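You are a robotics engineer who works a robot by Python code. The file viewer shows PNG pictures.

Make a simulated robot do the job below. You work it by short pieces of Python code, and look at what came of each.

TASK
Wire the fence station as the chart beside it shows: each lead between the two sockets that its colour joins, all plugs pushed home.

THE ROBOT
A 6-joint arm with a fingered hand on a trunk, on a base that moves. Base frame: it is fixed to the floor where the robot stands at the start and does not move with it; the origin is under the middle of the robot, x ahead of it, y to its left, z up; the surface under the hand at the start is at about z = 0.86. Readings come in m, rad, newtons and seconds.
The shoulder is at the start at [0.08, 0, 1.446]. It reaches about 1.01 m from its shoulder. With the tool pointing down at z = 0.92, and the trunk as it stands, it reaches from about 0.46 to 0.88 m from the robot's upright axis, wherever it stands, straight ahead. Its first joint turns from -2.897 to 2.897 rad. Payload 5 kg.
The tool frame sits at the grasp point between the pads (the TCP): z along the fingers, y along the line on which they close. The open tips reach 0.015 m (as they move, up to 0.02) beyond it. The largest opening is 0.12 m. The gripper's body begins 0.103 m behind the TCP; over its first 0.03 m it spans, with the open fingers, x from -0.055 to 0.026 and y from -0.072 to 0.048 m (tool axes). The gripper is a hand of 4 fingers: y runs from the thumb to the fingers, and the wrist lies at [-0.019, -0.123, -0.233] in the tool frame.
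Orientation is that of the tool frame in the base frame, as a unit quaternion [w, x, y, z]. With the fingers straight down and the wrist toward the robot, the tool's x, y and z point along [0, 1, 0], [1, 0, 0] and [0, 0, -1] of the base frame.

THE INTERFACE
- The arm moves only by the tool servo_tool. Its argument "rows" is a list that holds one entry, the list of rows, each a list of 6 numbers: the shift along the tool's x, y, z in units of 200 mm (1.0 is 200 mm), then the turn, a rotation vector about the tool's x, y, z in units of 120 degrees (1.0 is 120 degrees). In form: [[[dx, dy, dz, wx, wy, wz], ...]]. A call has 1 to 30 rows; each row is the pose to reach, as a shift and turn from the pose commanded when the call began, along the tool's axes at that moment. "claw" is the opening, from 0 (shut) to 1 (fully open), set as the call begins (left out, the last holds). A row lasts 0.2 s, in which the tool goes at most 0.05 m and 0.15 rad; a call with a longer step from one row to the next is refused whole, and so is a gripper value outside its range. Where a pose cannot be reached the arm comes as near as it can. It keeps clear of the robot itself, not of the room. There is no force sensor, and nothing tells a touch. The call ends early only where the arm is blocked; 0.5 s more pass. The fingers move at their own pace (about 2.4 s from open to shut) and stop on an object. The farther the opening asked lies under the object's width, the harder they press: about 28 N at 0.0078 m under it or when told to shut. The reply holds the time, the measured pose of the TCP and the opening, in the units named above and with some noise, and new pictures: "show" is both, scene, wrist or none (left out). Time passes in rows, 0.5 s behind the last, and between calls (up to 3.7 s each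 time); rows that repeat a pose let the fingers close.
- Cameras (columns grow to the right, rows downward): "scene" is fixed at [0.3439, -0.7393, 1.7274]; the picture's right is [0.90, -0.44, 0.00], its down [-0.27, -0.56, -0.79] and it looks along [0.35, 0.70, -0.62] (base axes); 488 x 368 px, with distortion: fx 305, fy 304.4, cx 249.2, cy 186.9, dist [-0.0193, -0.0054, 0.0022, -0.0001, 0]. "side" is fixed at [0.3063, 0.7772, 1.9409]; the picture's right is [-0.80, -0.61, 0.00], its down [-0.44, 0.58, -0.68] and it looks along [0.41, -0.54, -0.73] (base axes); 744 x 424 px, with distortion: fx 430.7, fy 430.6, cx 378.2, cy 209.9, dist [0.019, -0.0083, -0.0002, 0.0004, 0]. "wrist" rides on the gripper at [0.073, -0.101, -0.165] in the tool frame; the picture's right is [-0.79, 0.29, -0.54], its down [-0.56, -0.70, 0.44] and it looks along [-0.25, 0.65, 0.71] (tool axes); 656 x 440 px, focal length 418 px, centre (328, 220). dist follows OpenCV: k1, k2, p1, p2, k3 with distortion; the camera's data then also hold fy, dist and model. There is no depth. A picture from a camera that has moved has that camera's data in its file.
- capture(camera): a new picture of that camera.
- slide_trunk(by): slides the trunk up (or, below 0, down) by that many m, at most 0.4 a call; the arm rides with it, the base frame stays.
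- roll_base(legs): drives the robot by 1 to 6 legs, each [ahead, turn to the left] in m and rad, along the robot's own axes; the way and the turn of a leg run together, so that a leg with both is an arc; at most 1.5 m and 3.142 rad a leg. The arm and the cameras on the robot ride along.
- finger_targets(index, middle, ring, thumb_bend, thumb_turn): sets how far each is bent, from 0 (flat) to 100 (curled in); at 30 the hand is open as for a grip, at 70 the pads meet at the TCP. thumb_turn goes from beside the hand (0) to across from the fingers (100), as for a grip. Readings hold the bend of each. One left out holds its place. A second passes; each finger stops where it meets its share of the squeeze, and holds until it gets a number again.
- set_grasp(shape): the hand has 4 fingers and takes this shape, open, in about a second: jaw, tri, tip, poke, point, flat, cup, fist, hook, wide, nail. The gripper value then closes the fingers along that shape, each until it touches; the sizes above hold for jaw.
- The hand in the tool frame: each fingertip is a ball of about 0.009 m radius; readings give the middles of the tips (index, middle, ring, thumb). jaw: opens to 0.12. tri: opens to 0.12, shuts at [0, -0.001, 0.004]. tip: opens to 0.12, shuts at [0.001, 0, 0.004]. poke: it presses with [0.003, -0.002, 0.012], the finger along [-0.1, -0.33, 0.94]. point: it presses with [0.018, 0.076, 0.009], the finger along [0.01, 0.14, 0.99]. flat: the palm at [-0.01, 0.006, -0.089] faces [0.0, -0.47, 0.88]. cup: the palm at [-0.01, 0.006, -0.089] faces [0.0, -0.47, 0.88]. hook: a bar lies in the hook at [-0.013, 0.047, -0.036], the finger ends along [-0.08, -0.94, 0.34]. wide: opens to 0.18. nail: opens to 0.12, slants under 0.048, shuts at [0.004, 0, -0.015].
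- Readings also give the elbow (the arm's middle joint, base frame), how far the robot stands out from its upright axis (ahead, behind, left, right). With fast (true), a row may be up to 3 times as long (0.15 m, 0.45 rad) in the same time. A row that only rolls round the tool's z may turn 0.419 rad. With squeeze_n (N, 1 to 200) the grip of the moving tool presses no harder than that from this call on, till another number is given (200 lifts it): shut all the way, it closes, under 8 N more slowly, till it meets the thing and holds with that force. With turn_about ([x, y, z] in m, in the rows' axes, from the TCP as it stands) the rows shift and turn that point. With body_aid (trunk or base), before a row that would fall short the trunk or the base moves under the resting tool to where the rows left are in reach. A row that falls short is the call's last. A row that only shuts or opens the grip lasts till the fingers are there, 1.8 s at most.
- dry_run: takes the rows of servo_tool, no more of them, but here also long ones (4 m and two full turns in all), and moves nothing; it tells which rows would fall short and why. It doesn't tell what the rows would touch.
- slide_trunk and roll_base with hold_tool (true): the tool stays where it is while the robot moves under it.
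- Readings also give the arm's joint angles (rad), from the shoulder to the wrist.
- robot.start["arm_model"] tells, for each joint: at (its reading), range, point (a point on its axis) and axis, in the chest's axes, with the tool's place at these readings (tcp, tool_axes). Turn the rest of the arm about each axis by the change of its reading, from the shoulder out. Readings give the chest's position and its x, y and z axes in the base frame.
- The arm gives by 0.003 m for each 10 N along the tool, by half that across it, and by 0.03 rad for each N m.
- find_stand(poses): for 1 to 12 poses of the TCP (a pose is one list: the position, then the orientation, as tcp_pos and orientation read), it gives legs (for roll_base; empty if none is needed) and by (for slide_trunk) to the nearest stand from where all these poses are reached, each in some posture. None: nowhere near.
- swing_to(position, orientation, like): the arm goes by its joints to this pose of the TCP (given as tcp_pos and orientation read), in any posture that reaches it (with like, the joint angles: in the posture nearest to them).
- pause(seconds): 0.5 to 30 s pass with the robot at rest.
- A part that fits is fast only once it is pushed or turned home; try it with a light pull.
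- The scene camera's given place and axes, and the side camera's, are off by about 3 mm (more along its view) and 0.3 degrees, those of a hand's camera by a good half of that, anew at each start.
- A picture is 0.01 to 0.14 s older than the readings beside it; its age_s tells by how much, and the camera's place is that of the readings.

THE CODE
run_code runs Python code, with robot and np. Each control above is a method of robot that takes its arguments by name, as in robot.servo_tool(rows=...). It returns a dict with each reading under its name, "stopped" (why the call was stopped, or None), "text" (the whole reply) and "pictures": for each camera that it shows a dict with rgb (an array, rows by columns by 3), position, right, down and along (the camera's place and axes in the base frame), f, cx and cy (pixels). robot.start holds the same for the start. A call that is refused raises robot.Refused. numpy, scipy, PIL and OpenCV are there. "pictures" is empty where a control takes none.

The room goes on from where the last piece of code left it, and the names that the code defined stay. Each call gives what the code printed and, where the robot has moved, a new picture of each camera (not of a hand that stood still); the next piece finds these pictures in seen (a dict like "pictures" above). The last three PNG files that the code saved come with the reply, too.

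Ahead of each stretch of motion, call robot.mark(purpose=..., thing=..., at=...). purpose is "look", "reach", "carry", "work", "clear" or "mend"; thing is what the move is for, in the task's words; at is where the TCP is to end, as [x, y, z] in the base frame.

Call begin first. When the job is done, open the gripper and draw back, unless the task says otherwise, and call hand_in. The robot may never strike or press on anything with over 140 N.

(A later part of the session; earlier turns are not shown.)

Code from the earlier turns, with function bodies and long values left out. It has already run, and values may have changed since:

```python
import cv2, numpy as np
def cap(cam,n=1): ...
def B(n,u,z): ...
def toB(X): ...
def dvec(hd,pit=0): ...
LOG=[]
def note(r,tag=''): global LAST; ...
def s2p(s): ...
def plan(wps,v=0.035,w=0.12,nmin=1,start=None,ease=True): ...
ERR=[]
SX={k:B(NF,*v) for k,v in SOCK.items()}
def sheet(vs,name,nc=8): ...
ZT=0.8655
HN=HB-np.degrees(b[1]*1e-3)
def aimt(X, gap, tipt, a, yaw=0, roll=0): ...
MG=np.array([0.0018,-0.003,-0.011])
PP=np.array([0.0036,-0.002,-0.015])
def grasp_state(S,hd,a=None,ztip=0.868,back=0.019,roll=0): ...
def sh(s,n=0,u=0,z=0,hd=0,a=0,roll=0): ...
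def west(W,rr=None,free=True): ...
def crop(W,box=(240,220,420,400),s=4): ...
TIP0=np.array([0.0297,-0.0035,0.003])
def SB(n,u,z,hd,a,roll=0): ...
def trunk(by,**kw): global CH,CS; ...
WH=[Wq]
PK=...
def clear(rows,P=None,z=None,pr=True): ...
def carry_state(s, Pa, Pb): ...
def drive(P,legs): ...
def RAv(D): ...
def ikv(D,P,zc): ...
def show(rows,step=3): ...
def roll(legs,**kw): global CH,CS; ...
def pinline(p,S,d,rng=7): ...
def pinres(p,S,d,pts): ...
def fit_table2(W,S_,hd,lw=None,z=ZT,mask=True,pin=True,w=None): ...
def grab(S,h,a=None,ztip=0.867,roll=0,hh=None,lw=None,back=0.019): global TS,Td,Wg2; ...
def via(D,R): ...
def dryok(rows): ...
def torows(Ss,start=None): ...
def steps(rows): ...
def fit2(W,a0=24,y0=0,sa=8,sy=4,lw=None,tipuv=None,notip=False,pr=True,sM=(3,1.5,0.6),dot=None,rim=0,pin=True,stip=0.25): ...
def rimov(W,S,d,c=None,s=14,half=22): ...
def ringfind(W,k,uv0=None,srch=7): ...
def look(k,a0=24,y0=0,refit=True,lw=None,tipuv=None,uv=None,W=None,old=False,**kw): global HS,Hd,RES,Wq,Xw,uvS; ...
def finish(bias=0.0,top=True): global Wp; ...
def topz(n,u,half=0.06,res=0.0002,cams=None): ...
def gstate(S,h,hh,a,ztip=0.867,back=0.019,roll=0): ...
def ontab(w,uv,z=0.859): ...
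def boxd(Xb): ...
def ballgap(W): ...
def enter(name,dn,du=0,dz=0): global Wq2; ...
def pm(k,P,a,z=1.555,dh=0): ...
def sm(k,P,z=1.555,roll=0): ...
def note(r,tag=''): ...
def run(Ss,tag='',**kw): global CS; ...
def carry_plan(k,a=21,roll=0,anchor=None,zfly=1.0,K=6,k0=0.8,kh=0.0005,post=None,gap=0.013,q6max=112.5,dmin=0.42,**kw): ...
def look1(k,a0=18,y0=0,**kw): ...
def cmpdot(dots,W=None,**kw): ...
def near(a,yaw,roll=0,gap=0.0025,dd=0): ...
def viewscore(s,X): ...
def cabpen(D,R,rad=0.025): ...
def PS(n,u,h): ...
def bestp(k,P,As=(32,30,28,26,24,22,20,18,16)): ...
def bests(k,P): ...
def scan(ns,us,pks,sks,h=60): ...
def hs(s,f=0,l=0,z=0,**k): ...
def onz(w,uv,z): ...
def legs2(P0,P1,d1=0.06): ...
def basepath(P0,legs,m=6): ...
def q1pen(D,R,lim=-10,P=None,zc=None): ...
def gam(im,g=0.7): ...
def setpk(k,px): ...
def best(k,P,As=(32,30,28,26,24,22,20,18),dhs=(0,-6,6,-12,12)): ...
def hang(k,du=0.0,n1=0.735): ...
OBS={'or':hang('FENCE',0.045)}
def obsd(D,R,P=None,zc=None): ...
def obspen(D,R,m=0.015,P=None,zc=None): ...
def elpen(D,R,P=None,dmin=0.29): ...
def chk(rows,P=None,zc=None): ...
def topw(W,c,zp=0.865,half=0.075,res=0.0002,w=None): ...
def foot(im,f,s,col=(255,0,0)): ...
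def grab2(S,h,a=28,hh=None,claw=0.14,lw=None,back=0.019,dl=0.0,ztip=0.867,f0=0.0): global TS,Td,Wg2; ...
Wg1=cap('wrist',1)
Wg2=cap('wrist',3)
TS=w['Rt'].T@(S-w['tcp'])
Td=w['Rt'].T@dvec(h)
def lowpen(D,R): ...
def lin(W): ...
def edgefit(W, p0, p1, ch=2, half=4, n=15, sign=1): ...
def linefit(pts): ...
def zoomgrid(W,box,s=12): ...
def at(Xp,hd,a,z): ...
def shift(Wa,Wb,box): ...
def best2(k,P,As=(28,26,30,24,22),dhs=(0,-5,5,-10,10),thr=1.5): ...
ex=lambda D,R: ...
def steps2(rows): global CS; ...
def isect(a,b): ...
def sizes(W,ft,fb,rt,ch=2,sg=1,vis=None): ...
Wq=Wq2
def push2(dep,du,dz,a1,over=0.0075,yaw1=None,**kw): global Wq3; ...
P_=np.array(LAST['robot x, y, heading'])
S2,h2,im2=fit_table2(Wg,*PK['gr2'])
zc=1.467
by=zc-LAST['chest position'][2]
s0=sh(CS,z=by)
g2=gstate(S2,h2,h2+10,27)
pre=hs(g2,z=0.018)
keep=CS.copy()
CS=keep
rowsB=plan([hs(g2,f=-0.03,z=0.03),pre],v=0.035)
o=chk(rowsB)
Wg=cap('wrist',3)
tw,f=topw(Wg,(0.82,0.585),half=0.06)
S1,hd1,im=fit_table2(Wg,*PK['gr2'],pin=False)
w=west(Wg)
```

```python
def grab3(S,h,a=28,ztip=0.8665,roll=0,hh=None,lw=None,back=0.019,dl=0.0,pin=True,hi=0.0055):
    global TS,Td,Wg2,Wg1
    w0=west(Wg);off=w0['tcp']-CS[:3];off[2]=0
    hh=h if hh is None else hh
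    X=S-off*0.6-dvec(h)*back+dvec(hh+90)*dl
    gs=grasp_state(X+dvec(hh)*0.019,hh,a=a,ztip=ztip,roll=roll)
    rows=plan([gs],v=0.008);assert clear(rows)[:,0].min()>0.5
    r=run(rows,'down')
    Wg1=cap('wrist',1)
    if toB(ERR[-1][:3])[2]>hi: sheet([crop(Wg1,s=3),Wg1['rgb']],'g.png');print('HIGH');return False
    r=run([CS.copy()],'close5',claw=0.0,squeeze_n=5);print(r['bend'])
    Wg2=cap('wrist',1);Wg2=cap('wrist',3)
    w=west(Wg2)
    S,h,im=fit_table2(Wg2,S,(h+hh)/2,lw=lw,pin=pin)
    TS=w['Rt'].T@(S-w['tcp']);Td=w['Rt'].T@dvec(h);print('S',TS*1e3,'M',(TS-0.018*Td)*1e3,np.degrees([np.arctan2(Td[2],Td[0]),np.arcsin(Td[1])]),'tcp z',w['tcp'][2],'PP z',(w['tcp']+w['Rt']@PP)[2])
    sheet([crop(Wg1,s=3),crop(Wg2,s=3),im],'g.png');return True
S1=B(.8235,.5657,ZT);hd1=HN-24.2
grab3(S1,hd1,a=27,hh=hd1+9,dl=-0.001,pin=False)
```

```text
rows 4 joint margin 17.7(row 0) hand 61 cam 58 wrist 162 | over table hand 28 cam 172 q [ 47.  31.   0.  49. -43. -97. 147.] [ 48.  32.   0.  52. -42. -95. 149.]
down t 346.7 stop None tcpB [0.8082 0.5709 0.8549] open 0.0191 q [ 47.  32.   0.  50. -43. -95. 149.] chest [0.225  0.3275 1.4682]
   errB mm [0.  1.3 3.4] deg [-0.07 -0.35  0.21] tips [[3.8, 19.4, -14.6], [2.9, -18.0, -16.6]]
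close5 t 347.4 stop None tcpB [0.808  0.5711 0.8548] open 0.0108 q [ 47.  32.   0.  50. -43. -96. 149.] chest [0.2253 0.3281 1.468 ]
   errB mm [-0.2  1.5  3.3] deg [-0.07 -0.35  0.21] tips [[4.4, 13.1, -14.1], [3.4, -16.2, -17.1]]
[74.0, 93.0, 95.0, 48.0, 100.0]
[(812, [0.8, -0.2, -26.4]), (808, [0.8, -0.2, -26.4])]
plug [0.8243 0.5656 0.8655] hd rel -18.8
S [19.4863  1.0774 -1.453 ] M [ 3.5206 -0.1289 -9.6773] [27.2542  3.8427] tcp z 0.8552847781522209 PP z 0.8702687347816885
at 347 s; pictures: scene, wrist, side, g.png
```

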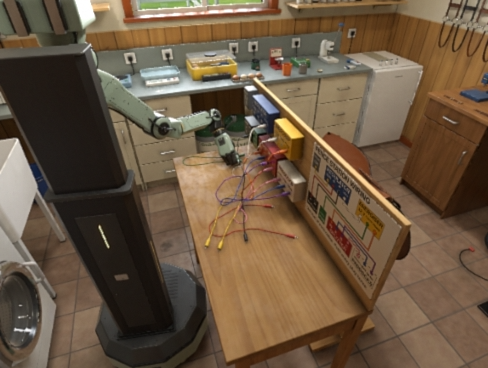

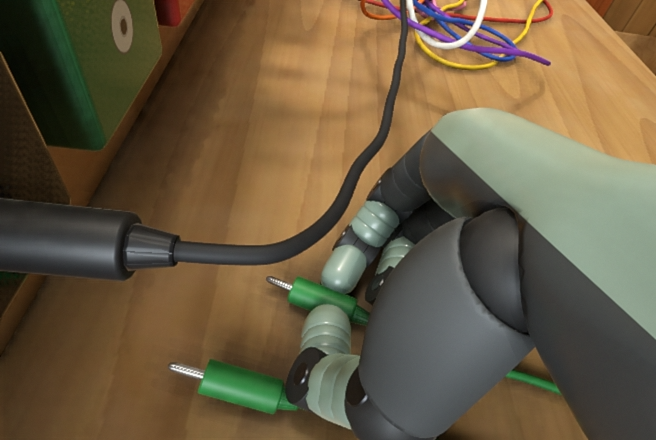

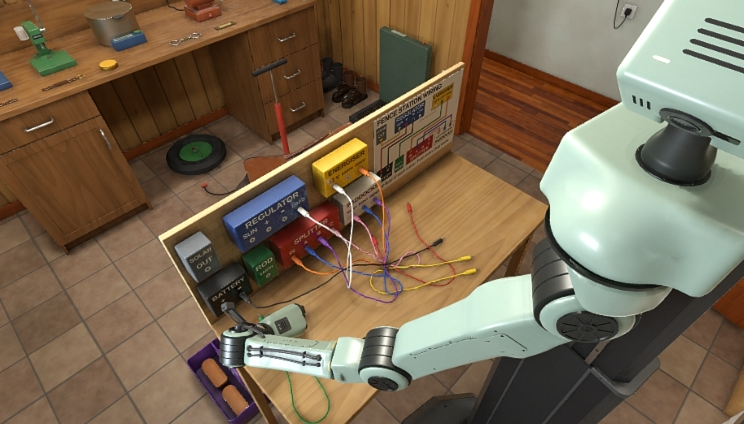

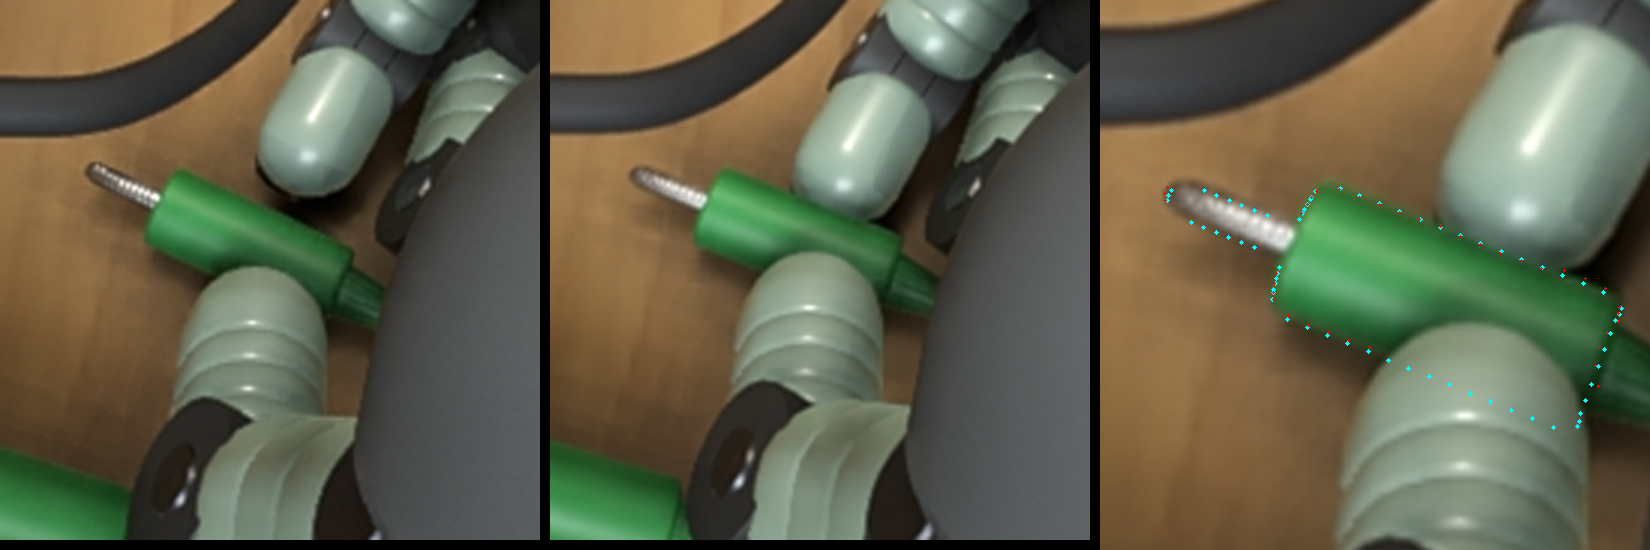

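```python
def dens(pts,n=6):
    pts=np.array(pts);return np.vstack([pts[i]+(pts[i+1]-pts[i])*t for i in range(len(pts)-1) for t in np.linspace(0,1,n)])
def pluggap(rows,keys=None):
    O=np.vstack([dens(v) for k,v in OBS.items() if keys is None or k in keys]);out=[]
    for s in rows:
        p,R=s2p(s);pts=np.array([p+R@(TIP0+(MG-TIP0)*t) for t in(0,0.5,1,1.5)]);out.append(np.linalg.norm(pts[:,None]-O[None],axis=2).min())
    return (np.array(out)*1e3).round().astype(int).tolist()
print(TIP0,MG,[toB(x).round(3).tolist() for x in OBS['bk']])
tgt=aimt(SX['ROD'],0.012,TIP0,22.5,0,0)
lift=[sh(CS,z=0.001),sh(CS,z=0.004),sh(CS,z=0.012,n=-0.002)]
rest=plan([SB(.765,.555,.885,HN-12,27),SB(.73,.52,.935,HN-6,25),SB(.765,.52,.975,HN-2,23),sh(tgt,n=-0.025,z=0.004),tgt],start=lift[-1],v=0.035)
rowsC=np.vstack([lift,rest]);show(rowsC,1);chk(rowsC);print(pluggap(rowsC),steps2(rowsC))
```

```text
[ 0.0297 -0.0035  0.003 ] [ 0.0018 -0.003  -0.011 ] [[0.86, 0.625, 0.969], [0.84, 0.625, 0.969], [0.815, 0.61, 0.955], [0.803, 0.585, 0.943], [0.796, 0.559, 0.935], [0.79, 0.52, 0.925], [0.787, 0.48, 0.918], [0.787, 0.447, 0.915]]
    [0.808 0.57  0.853] [-15.  27.   0.]
    [0.808 0.57  0.856] [-15.  27.   0.]
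    [0.806 0.57  0.864] [-15.  27.   0.]
    [0.792 0.564 0.872] [-14.  27.   0.]
    [0.768 0.553 0.888] [-11.  27.   0.]
    [0.748 0.538 0.909] [-9. 26.  0.]
    [0.739 0.524 0.935] [-6. 25.  0.]
    [0.754 0.52  0.961] [-3. 24.  0.]
    [0.782 0.526 0.971] [-1. 23.  0.]
    [0.812 0.535 0.966] [ 0. 23.  0.]
    [0.835 0.539 0.962] [ 0. 23.  0.]
    [0.846 0.539 0.96 ] [ 0. 22.  0.]
    [0.846 0.539 0.96 ] [ 0. 22.  0.]
rows 12 joint margin 6.3(row 7) hand 31 cam 33 wrist 144 | over table hand 29 cam 173 q [  47.   14.    0.   49.  -46. -109.  113.] [ 53.  32.   0.  95. -42. -96. 149.]
cord gap mm [22, 19, 15, 22, 27, 35, 50, 52, 44, 38, 41, 39]
margins [19, 19, 17, 15, 12, 9, 7, 6, 8, 11, 13, 15] steps [0.032 0.056]
[74, 71, 63, 53, 33, 19, 30, 44, 52, 47, 48, 52] [0.0316 0.0557]
at 347 s; pictures: none, as the robot has not moved
```

```python
robot.mark(purpose='carry',thing='green lead',at=tgt[:3].tolist())
r=run(rowsC,'carry',claw=0.0,squeeze_n=25)
look1('ROD',22,0,dot=0,stip=.5)
```

```text
carry t 350.4 stop None tcpB [0.8467 0.5406 0.9614] open 0.0042 q [  54.   28.    0.   75.  -43. -100.  116.] chest [0.2251 0.327  1.4695]
   errB mm [0.4 1.2 1. ] deg [ 0.13  0.32 -0.25] tips [[4.6, 9.9, -13.9], [3.6, -14.1, -17.3]]
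hand: x [ 2.32  1.68  0.17 20.   -3.16] dot 0.000 tip [33.4 -3.1  0.9] dist 195.9 e 1.36 tipuv [262.4 282.3]
ring [250.2 278. ] 28.4
sock in tool [38.1 -1.6  6.8] dist 200.7 vs map [-2.6 -0.7 -0.1] act-cmd [0.2 1.3 0.4]
socket-tip [ 6.5 -1.5 -3.6]
plug in world: left 3.0 up 2.2
at 350 s; pictures: scene, wrist, side, q.png, t.png
```

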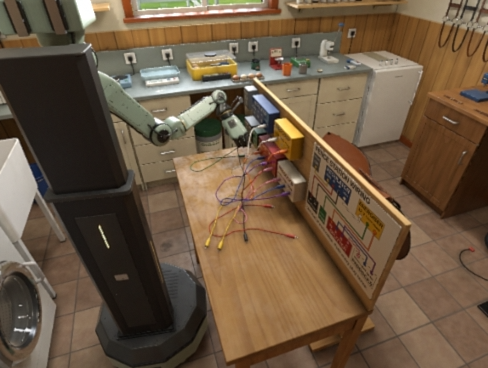

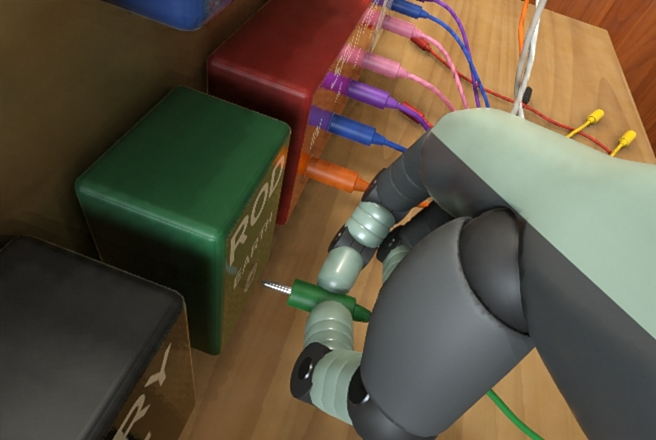

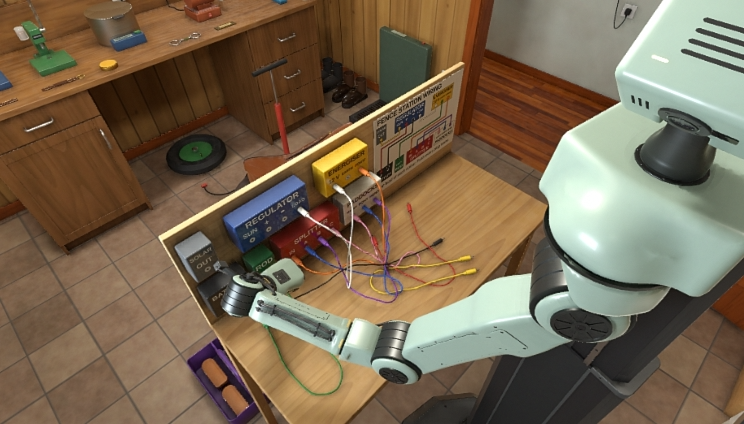

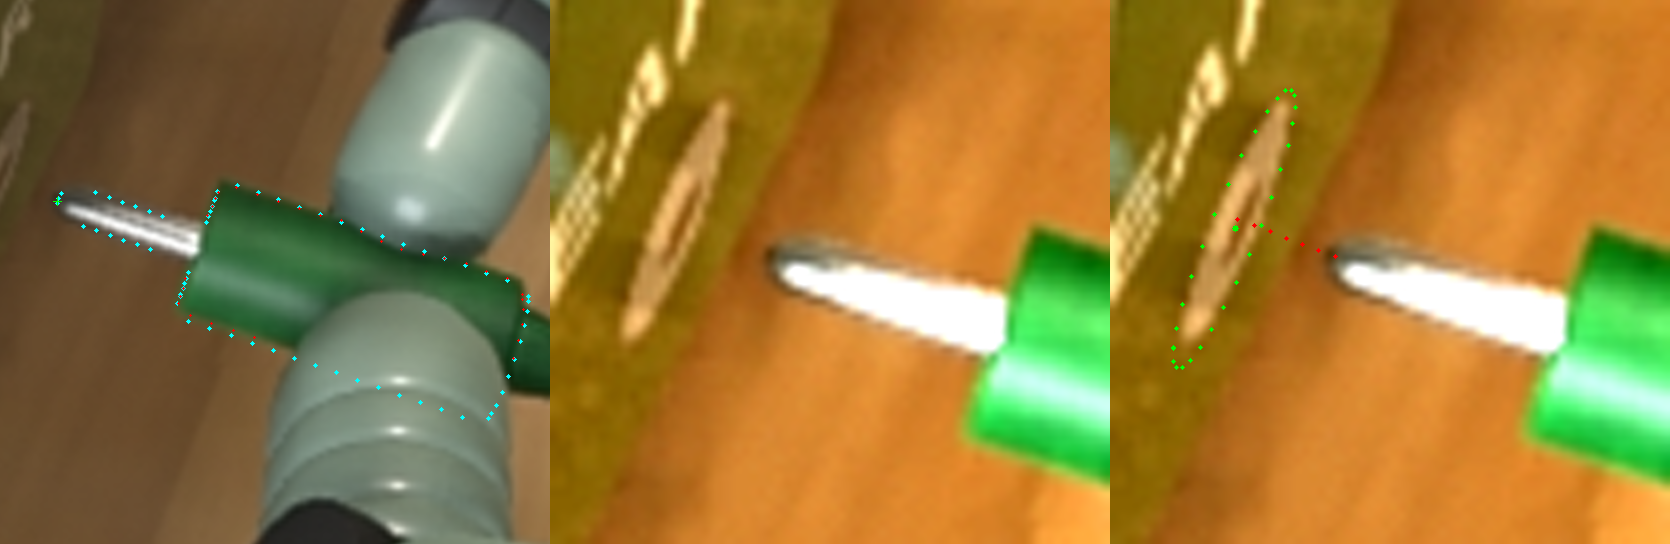

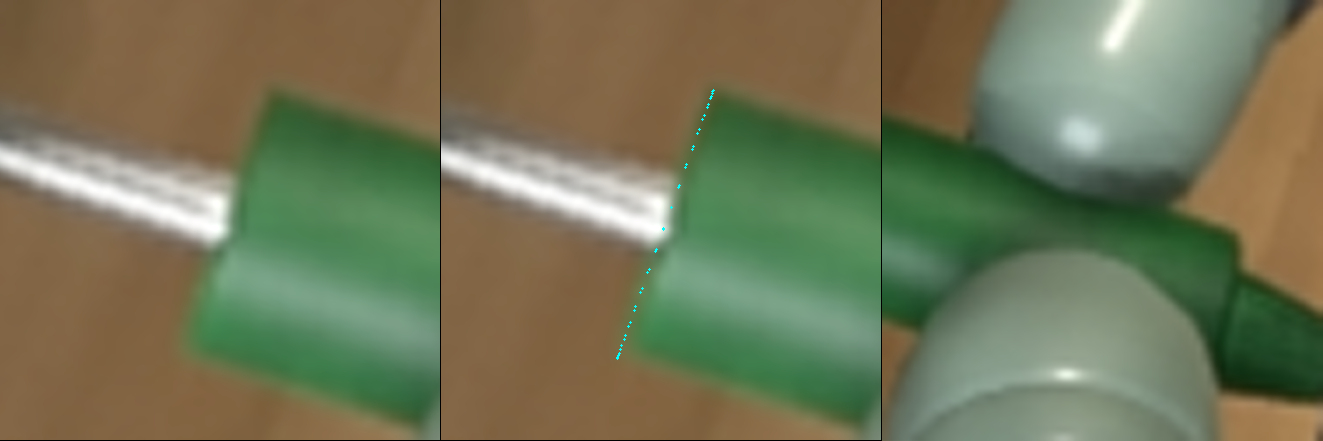

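```python
def chanW(W,wts,off=128):
    a=W['rgb'].astype(float)@np.array(wts,float)+off;V=dict(W);V['rgb']=np.repeat(np.clip(a,0,255).astype(np.uint8)[...,None],3,2);return V
Vg=chanW(Wq,(-2.5,2.5,0));vis=[]
sizes(Vg,(295,279),(287,305),(357,300),vis=vis)
sizes(Wq,(295,279),(287,305),(357,300),ch=0,sg=-1,vis=vis)
sheet([cv2.resize(vis[0],None,fx=.7,fy=.7),cv2.resize(vis[1],None,fx=.7,fy=.7),zoomgrid(Wq,(235,255,275,300),12)],'t.png')
```

```text
len 64.85 (front offs -0.32) width 27.71 slope 18.6 [295.  277.8] [285.8 303.9] [356.3 298.4]
len 65.31 (front offs -0.29) width 27.43 slope 18.3 [294.8 277.8] [286.  303.7] [356.7 298.2]
at 350 s; pictures: none, as the robot has not moved
```

View /workdir/runs/start0/t.png

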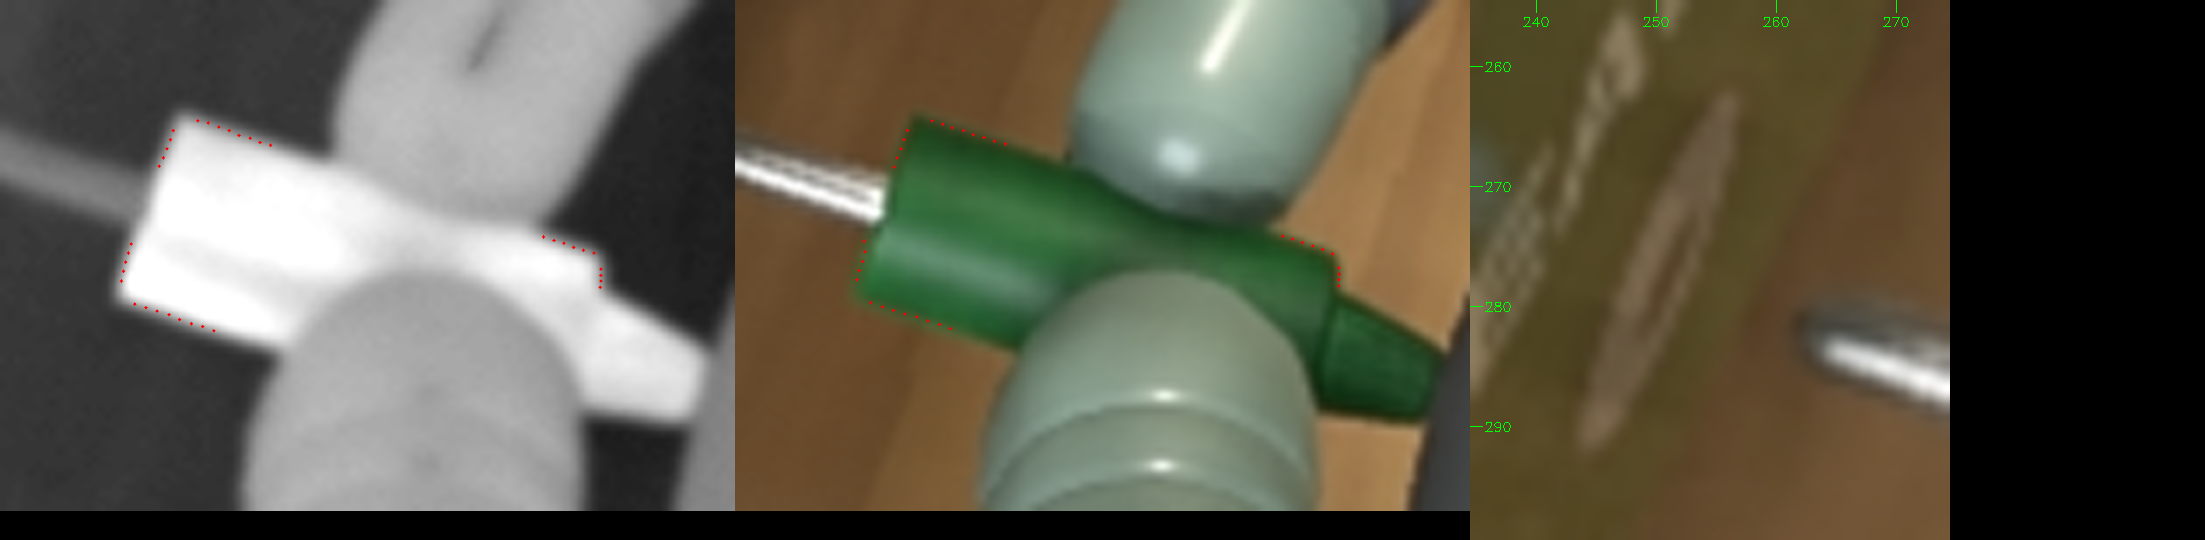

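```python
for tag,r in LOG:
    if tag in('carry','near','enter'):
        ft=np.array(r['fingertips'])*1e3;print(tag,round(r['time'],1) if 'time' in r else '',ft[0].round(1),ft[3].round(1),round(ft[0,1]-ft[3,1],1),toB(r['tcp_pos']).round(3))
print(len(WH))
sheet([crop(W,(280,255,375,335),3) for W in WH[-24:]],'t.png',6)
```

```text
enter 45.7 [  5.8  10.2 -13.9] [  3.2 -15.2 -17.3] 25.4 [0.857 0.227 0.951]
enter 52.5 [  6.2   9.8 -13.2] [  3.5 -15.  -16.9] 24.8 [0.86  0.228 0.959]
enter 71.7 [  6.2   9.  -13.7] [  3.1 -13.4 -16.4] 22.4 [0.859 0.31  0.957]
near 85.1 [  5.4  10.  -13.6] [  2.5 -14.7 -15.9] 24.7 [0.852 0.135 0.96 ]
enter 86.2 [  7.9   9.9 -12.3] [  4.6 -13.7 -15.7] 23.6 [0.857 0.134 0.96 ]
carry 97.9 [  5.1   9.8 -13.4] [  3.6 -14.3 -16.9] 24.1 [0.847 0.358 0.959]
near 99.2 [  5.1   9.8 -13.4] [  4.4 -13.8 -17.2] 23.6 [0.851 0.36  0.954]
enter 100.7 [  5.1   9.8 -13.4] [  4.4 -13.8 -17.2] 23.6 [0.856 0.359 0.956]
carry 116.7 [  6.3   9.8 -14.2] [  2.9 -14.8 -17.6] 24.6 [0.845 0.183 0.957]
near 118.2 [  4.9  10.3 -14. ] [  2.9 -14.8 -17.6] 25.1 [0.851 0.181 0.956]
near 118.8 [  4.9  10.3 -14. ] [  2.9 -14.8 -17.6] 25.1 [0.852 0.183 0.958]
enter 119.9 [  4.9  10.3 -14. ] [  2.9 -14.8 -17.6] 25.1 [0.858 0.182 0.957]
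carry 147.3 [  5.7   9.2 -15.2] [  4.1 -13.8 -17.1] 23.0 [0.792 0.271 1.03 ]
carry 149.4 [  5.7   9.2 -15.2] [  3.5 -13.1 -17.5] 22.3 [0.844 0.454 0.958]
near 150.8 [  5.2   9.5 -14.5] [  4.4 -14.1 -15.7] 23.6 [0.849 0.455 0.956]
near 152.4 [  5.2   9.7 -15.2] [  4.4 -14.1 -15.7] 23.8 [0.852 0.455 0.956]
enter 153.5 [  4.8   9.6 -14.2] [  3.5 -13.8 -15.9] 23.4 [0.855 0.455 0.957]
enter 155.4 [  4.8   9.6 -14.2] [  3.5 -13.8 -15.9] 23.4 [0.856 0.454 0.961]
carry 173.4 [  5.8   9.6 -14.5] [  2.9 -15.1 -16.1] 24.7 [0.841 0.409 0.96 ]
near 174.6 [  5.7  10.1 -14. ] [  3.7 -14.7 -16.1] 24.8 [0.853 0.407 0.957]
enter 175.8 [  5.7  10.1 -14. ] [  4.3 -14.2 -16.8] 24.3 [0.857 0.409 0.96 ]
carry 197.5 [  5.    9.8 -14.7] [  3.6 -13.8 -16.1] 23.6 [ 0.758 -0.001  1.023]
carry 201.6 [  4.6   9.7 -14.1] [  3.8 -13.5 -17.4] 23.2 [0.842 0.19  1.119]
near 203.1 [  4.6   9.7 -14.1] [  2.7 -14.7 -17.8] 24.4 [0.851 0.19  1.116]
near 203.8 [  4.6   9.7 -14.1] [  2.7 -14.7 -17.8] 24.4 [0.851 0.188 1.119]
enter 205.0 [  4.6   9.7 -14.1] [  2.7 -14.7 -17.8] 24.4 [0.858 0.188 1.118]
carry 228.8 [  4.8  11.  -14.9] [  2.7 -13.9 -17.6] 24.9 [0.668 0.272 0.965]
carry 249.0 [  4.8  11.  -14.9] [  1.5 -13.  -17. ] 24.0 [0.845 0.62  0.96 ]
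near 249.9 [  7.3   9.8 -14.8] [  1.6 -14.6 -16.3] 24.4 [0.852 0.622 0.957]
near 250.9 [  7.3   9.8 -14.8] [  1.6 -14.6 -16.3] 24.4 [0.851 0.622 0.959]
enter 252.0 [  7.3   9.8 -14.8] [  1.6 -14.6 -16.3] 24.4 [0.856 0.622 0.959]
carry 286.1 [  4.7   9.9 -15.6] [  3. -14. -17.] 23.9 [0.698 0.449 0.986]
carry 290.0 [  5.6   9.4 -13.9] [  2.9 -13.5 -15.8] 22.9 [0.842 0.408 1.118]
carry 300.9 [  5.4   9.5 -14.4] [  3.  -13.4 -17.1] 22.9 [0.846 0.406 1.117]
near 302.7 [  5.4   9.5 -14.4] [  3.  -13.4 -17.1] 22.9 [0.851 0.405 1.119]
enter 303.9 [  5.4   9.5 -14.4] [  3.  -13.4 -17.1] 22.9 [0.858 0.406 1.12 ]
carry 325.4 [  4.7   9.9 -13.9] [  3.7 -13.9 -16.4] 23.8 [0.614 0.313 0.948]
carry 329.3 [  4.7   9.9 -13.9] [  3.9 -13.3 -17.3] 23.2 [0.844 0.282 1.117]
near 330.4 [  4.7   9.9 -13.9] [  4.  -13.6 -16.5] 23.5 [0.852 0.288 1.118]
enter 331.9 [  4.7   9.9 -13.9] [  4.1 -12.5 -17.8] 22.4 [0.853 0.284 1.117]
enter 333.4 [  6.2  10.2 -13.8] [  3.9 -14.4 -17.2] 24.6 [0.857 0.285 1.119]
carry 350.4 [  4.6   9.9 -13.9] [  3.6 -14.1 -17.3] 24.0 [0.847 0.541 0.961]
21
at 350 s; pictures: t.png
```

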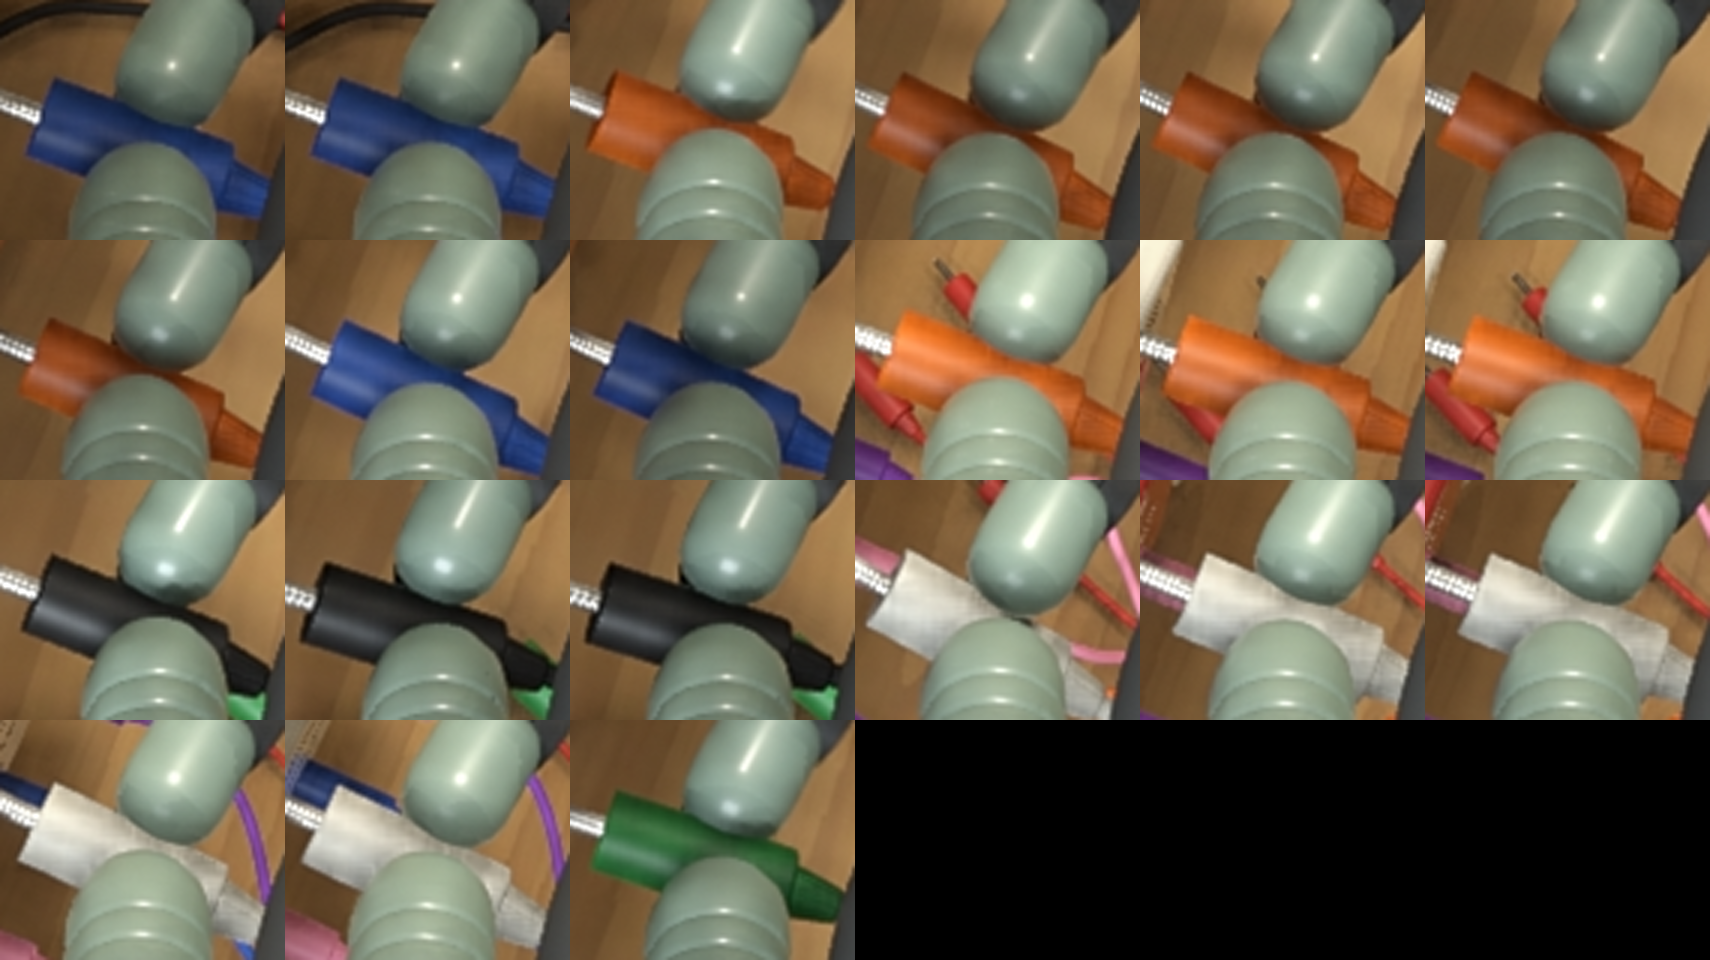

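```python
look('ROD',22,0,W=Wq,dot=0,stip=.5,uv=(250.5,277.1))
near(21.5,-1.5,0,gap=0.002,dd=0.001)
look1('ROD',20,-3,dot=0,stip=.5)
```

```text
hand: x [ 2.32  1.68  0.17 20.   -3.16] dot 0.000 tip [33.4 -3.1  0.9] dist 195.9 e 1.36 tipuv [262.4 282.3]
sock in tool [38.2 -1.2  6.6] dist 200.7 vs map [-2.5 -1.1  0.2] act-cmd [0.2 1.3 0.4]
socket-tip [ 6.6 -1.9 -3.4]
plug in world: left 3.0 up 2.2
rows 1 joint margin 14.2(row 0) hand 27 cam 23 wrist 133 | over table hand 142 cam 279 q [  54.   29.    0.   73.  -43. -101.  117.] [  54.   29.    0.   73.  -43. -101.  117.]
near t 351.1 stop None tcpB [0.8514 0.5399 0.9575] open 0.0042 q [  54.   30.    0.   73.  -43. -101.  116.] chest [0.2254 0.327  1.4695]
   errB mm [ 0.9  1.2 -0.7] deg [0.06 0.23 0.08] tips [[4.6, 9.9, -13.9], [2.3, -13.8, -16.9]]
hand: x [ 2.15  1.53  1.09 20.14 -3.26] dot 0.000 tip [32.8 -3.3  1.7] dist 196.6 e 1.37 tipuv [262.4 284. ]
ring [256.9 279.9] 22.6
sock in tool [36.  -3.6  1.6] dist 195.7 vs map [-2.1 -1.2  0.4] act-cmd [ 0.   0.2 -0.4]
socket-tip [2.9 0.2 1.3]
plug in world: left 1.7 up 1.1
at 351 s; pictures: scene, wrist, side, q.png, t.png
```

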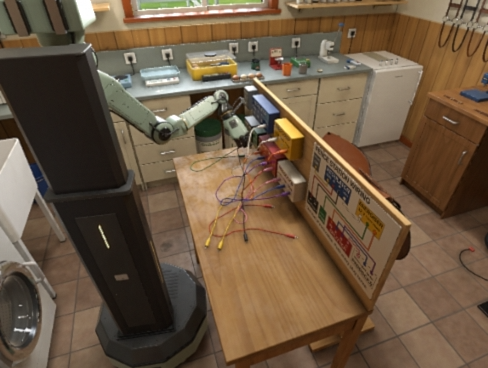

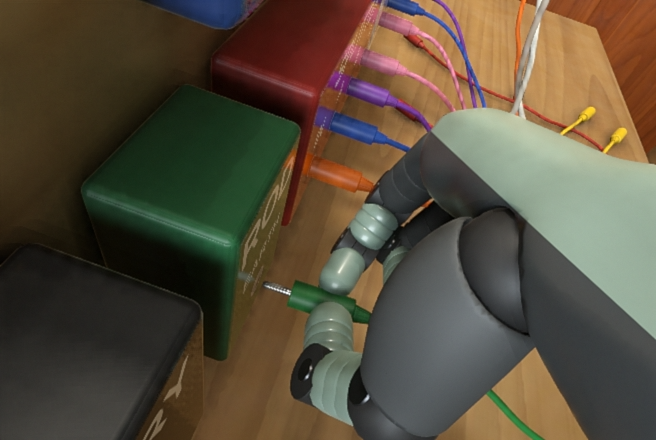

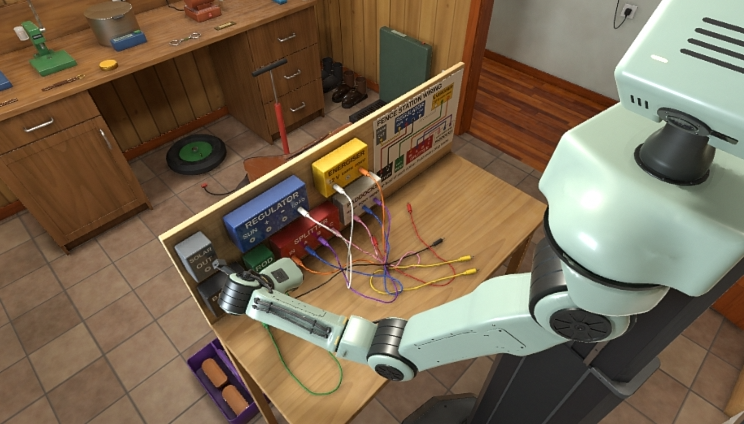

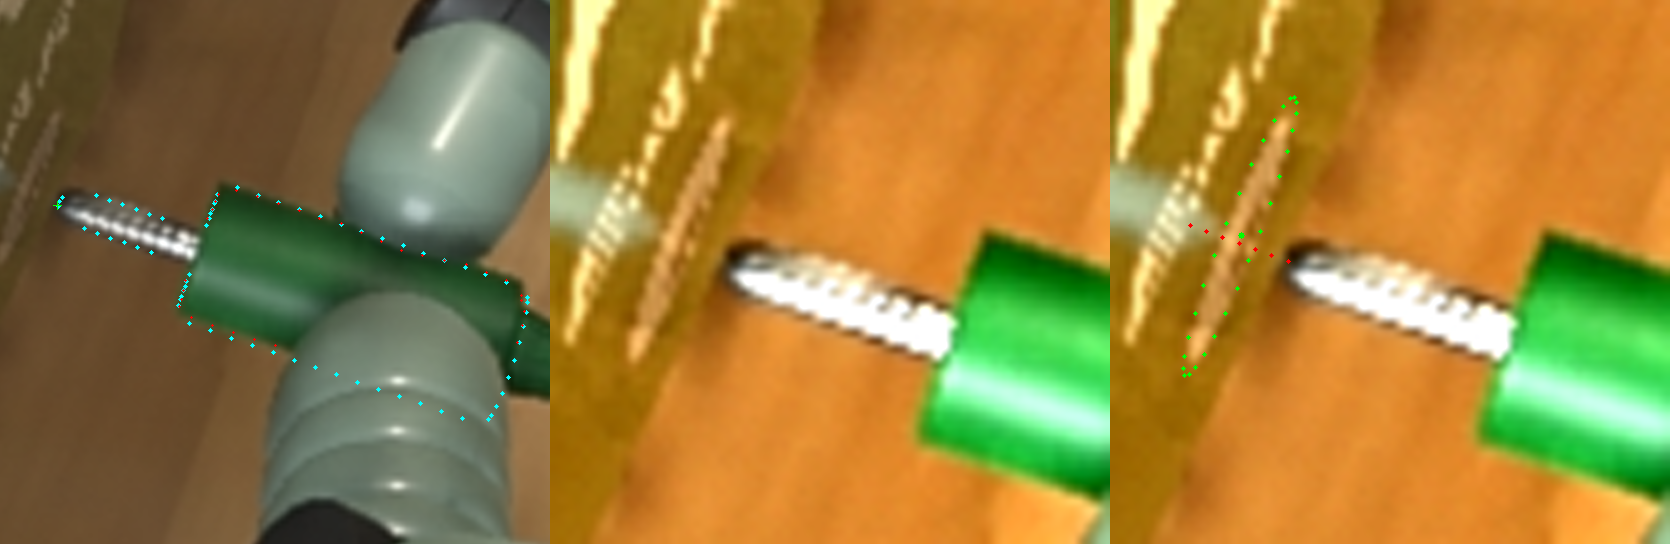

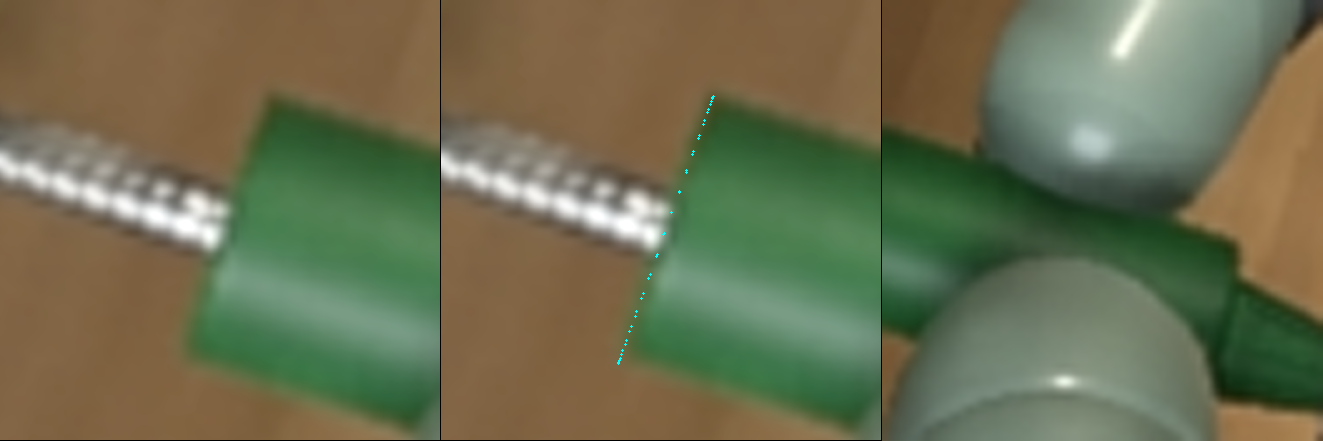

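```python
enter('green lead',0.0058,0.0005,0.0015)
```

```text
enter t 352.4 stop None tcpB [0.8568 0.5398 0.9598] open 0.0042 q [  54.   30.    0.   72.  -43. -100.  117.] chest [0.2247 0.3269 1.4695]
   errB mm [0.5 0.6 0.1] deg [0.06 0.12 0.08] tips [[4.6, 9.9, -13.9], [2.3, -13.8, -16.9]]
act-cmd [-0.2  0.3  0.2]
at 352 s; pictures: scene, wrist, side, q.png
```

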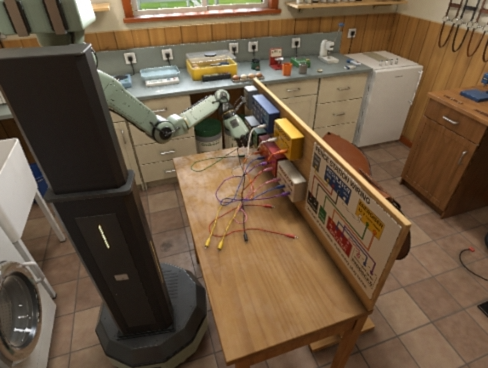

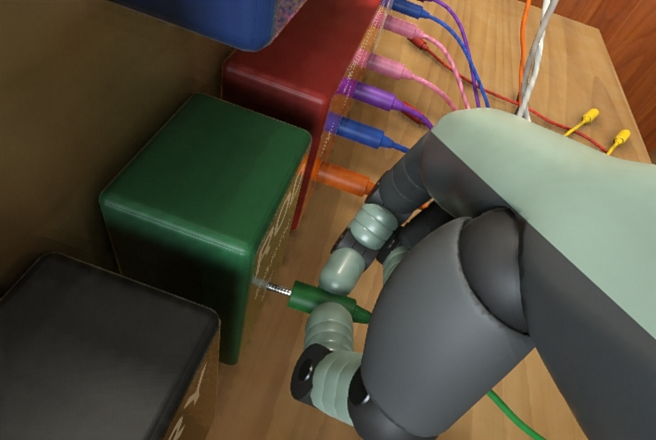

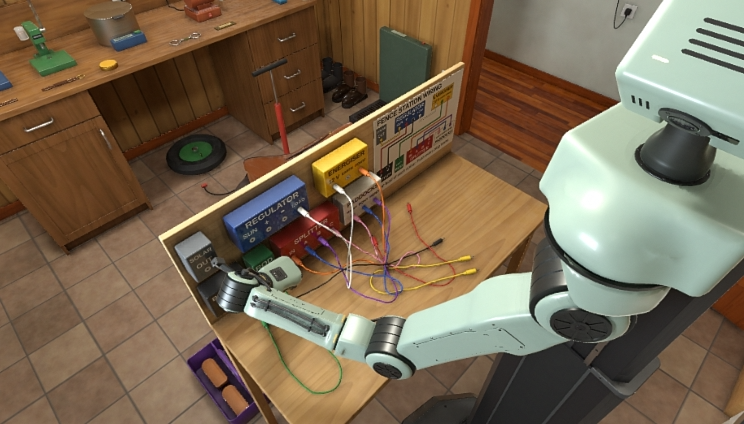

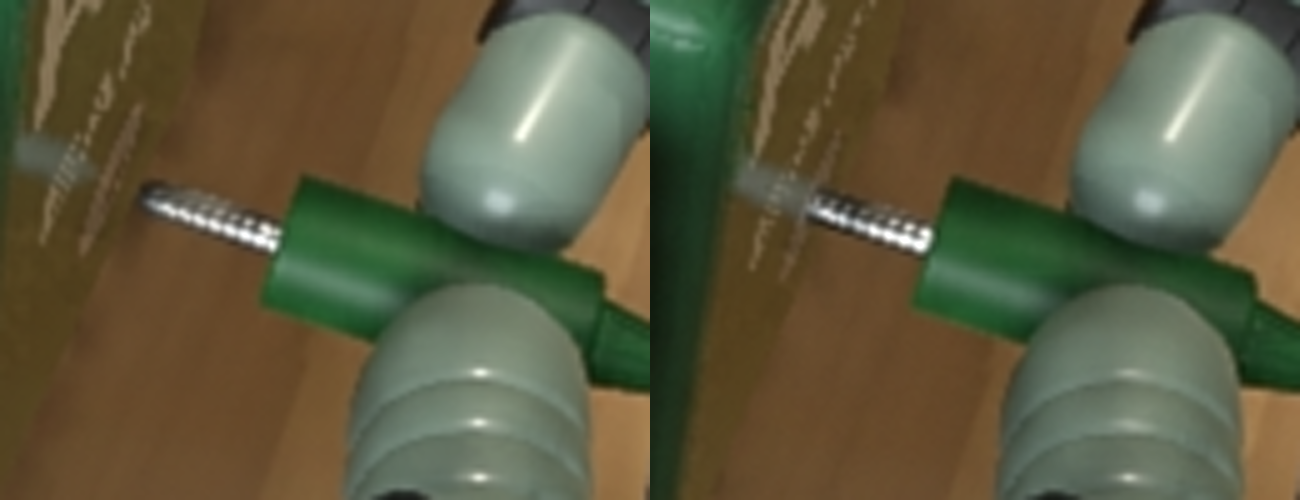

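```python
push2(0.002,0.0007,0.0006,26.5,over=0.011,claw=0.0,squeeze_n=29)
```

```text
rows 6 joint margin 15.1(row 0) hand 0 cam 9 wrist 122 | over table hand 137 cam 281 q [  54.   30.    0.   69.  -45. -100.  117.] [ 54.  31.   0.  71. -43. -95. 121.]
cam n max 0.875 at [0.875  0.6399 1.1406]
push t 353.9 stop None tcpB [0.8713 0.541  0.9594] open 0.0043 q [ 54.  31.   0.  69. -45. -96. 121.] chest [0.2219 0.3281 1.4678]
   errB mm [-8.4  1.2 -1.2] deg [-0.18  0.4  -0.29] tips [[4.8, 10.9, -13.4], [-0.3, -12.5, -18.4]]
at 354 s; pictures: scene, wrist, side, q.png
```

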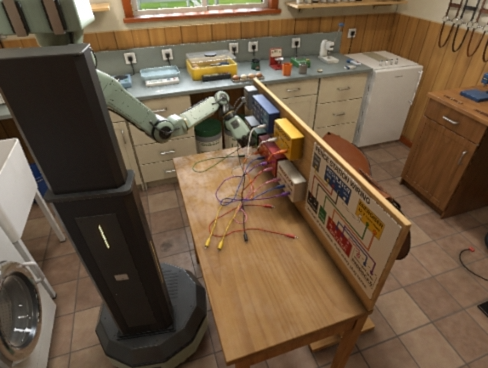

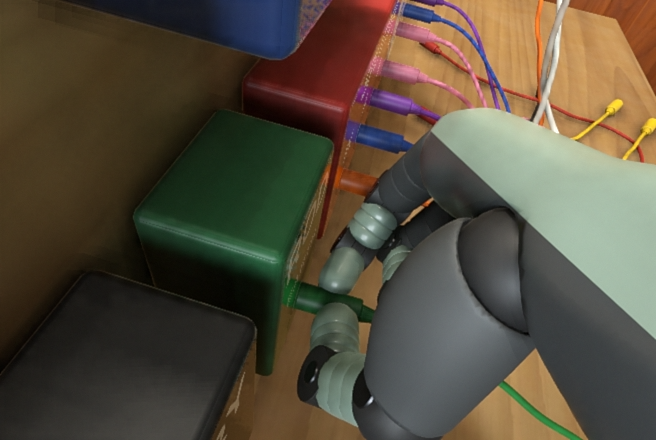

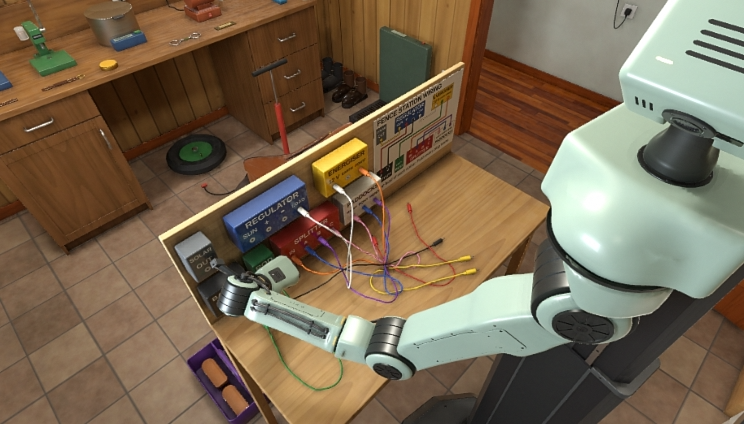

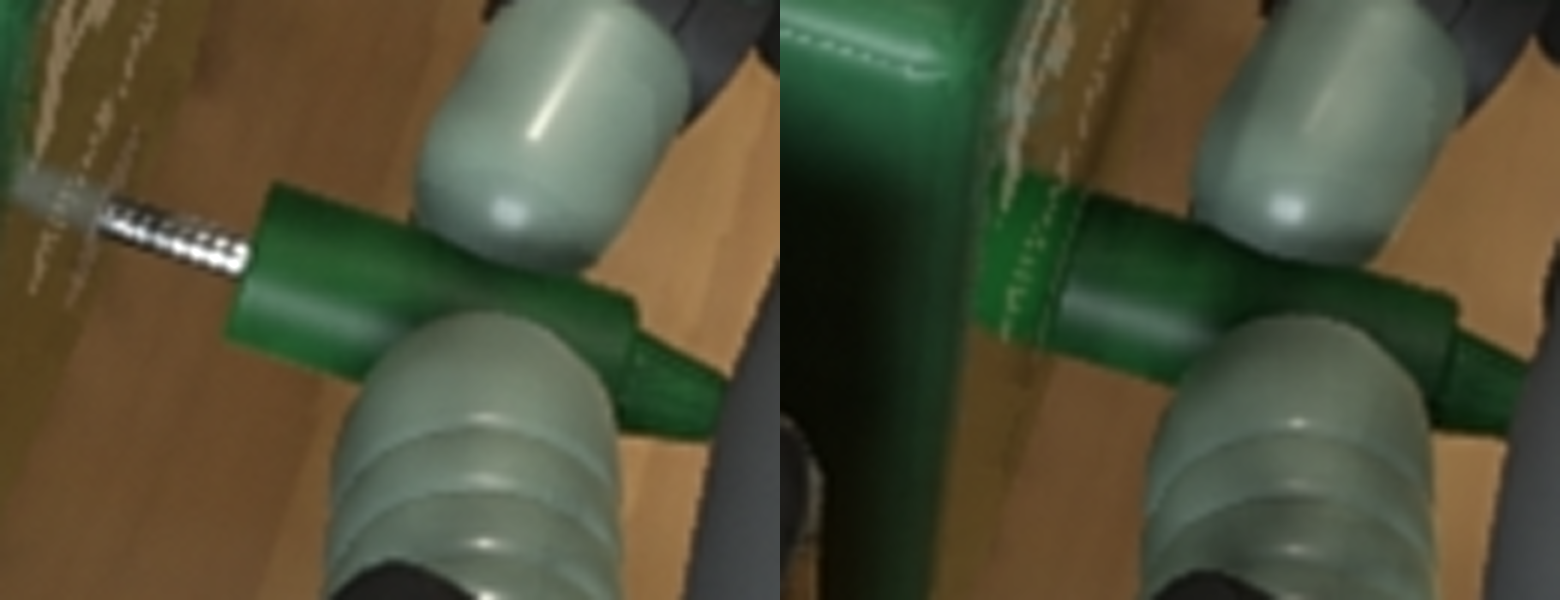

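```python
finish(0.0004)
```

```text
pull t 355.1 stop None tcpB [0.866  0.5402 0.9602] open 0.0045 q [ 54.  29.   0.  72. -45. -97. 120.] chest [0.2243 0.3287 1.4666]
   errB mm [-0.4  0.3 -0.4] deg [-0.09  0.29 -0.16] tips [[5.1, 9.9, -14.0], [2.5, -14.2, -16.0]]
at 355 s; pictures: scene, wrist, side, q.png, a.png
```

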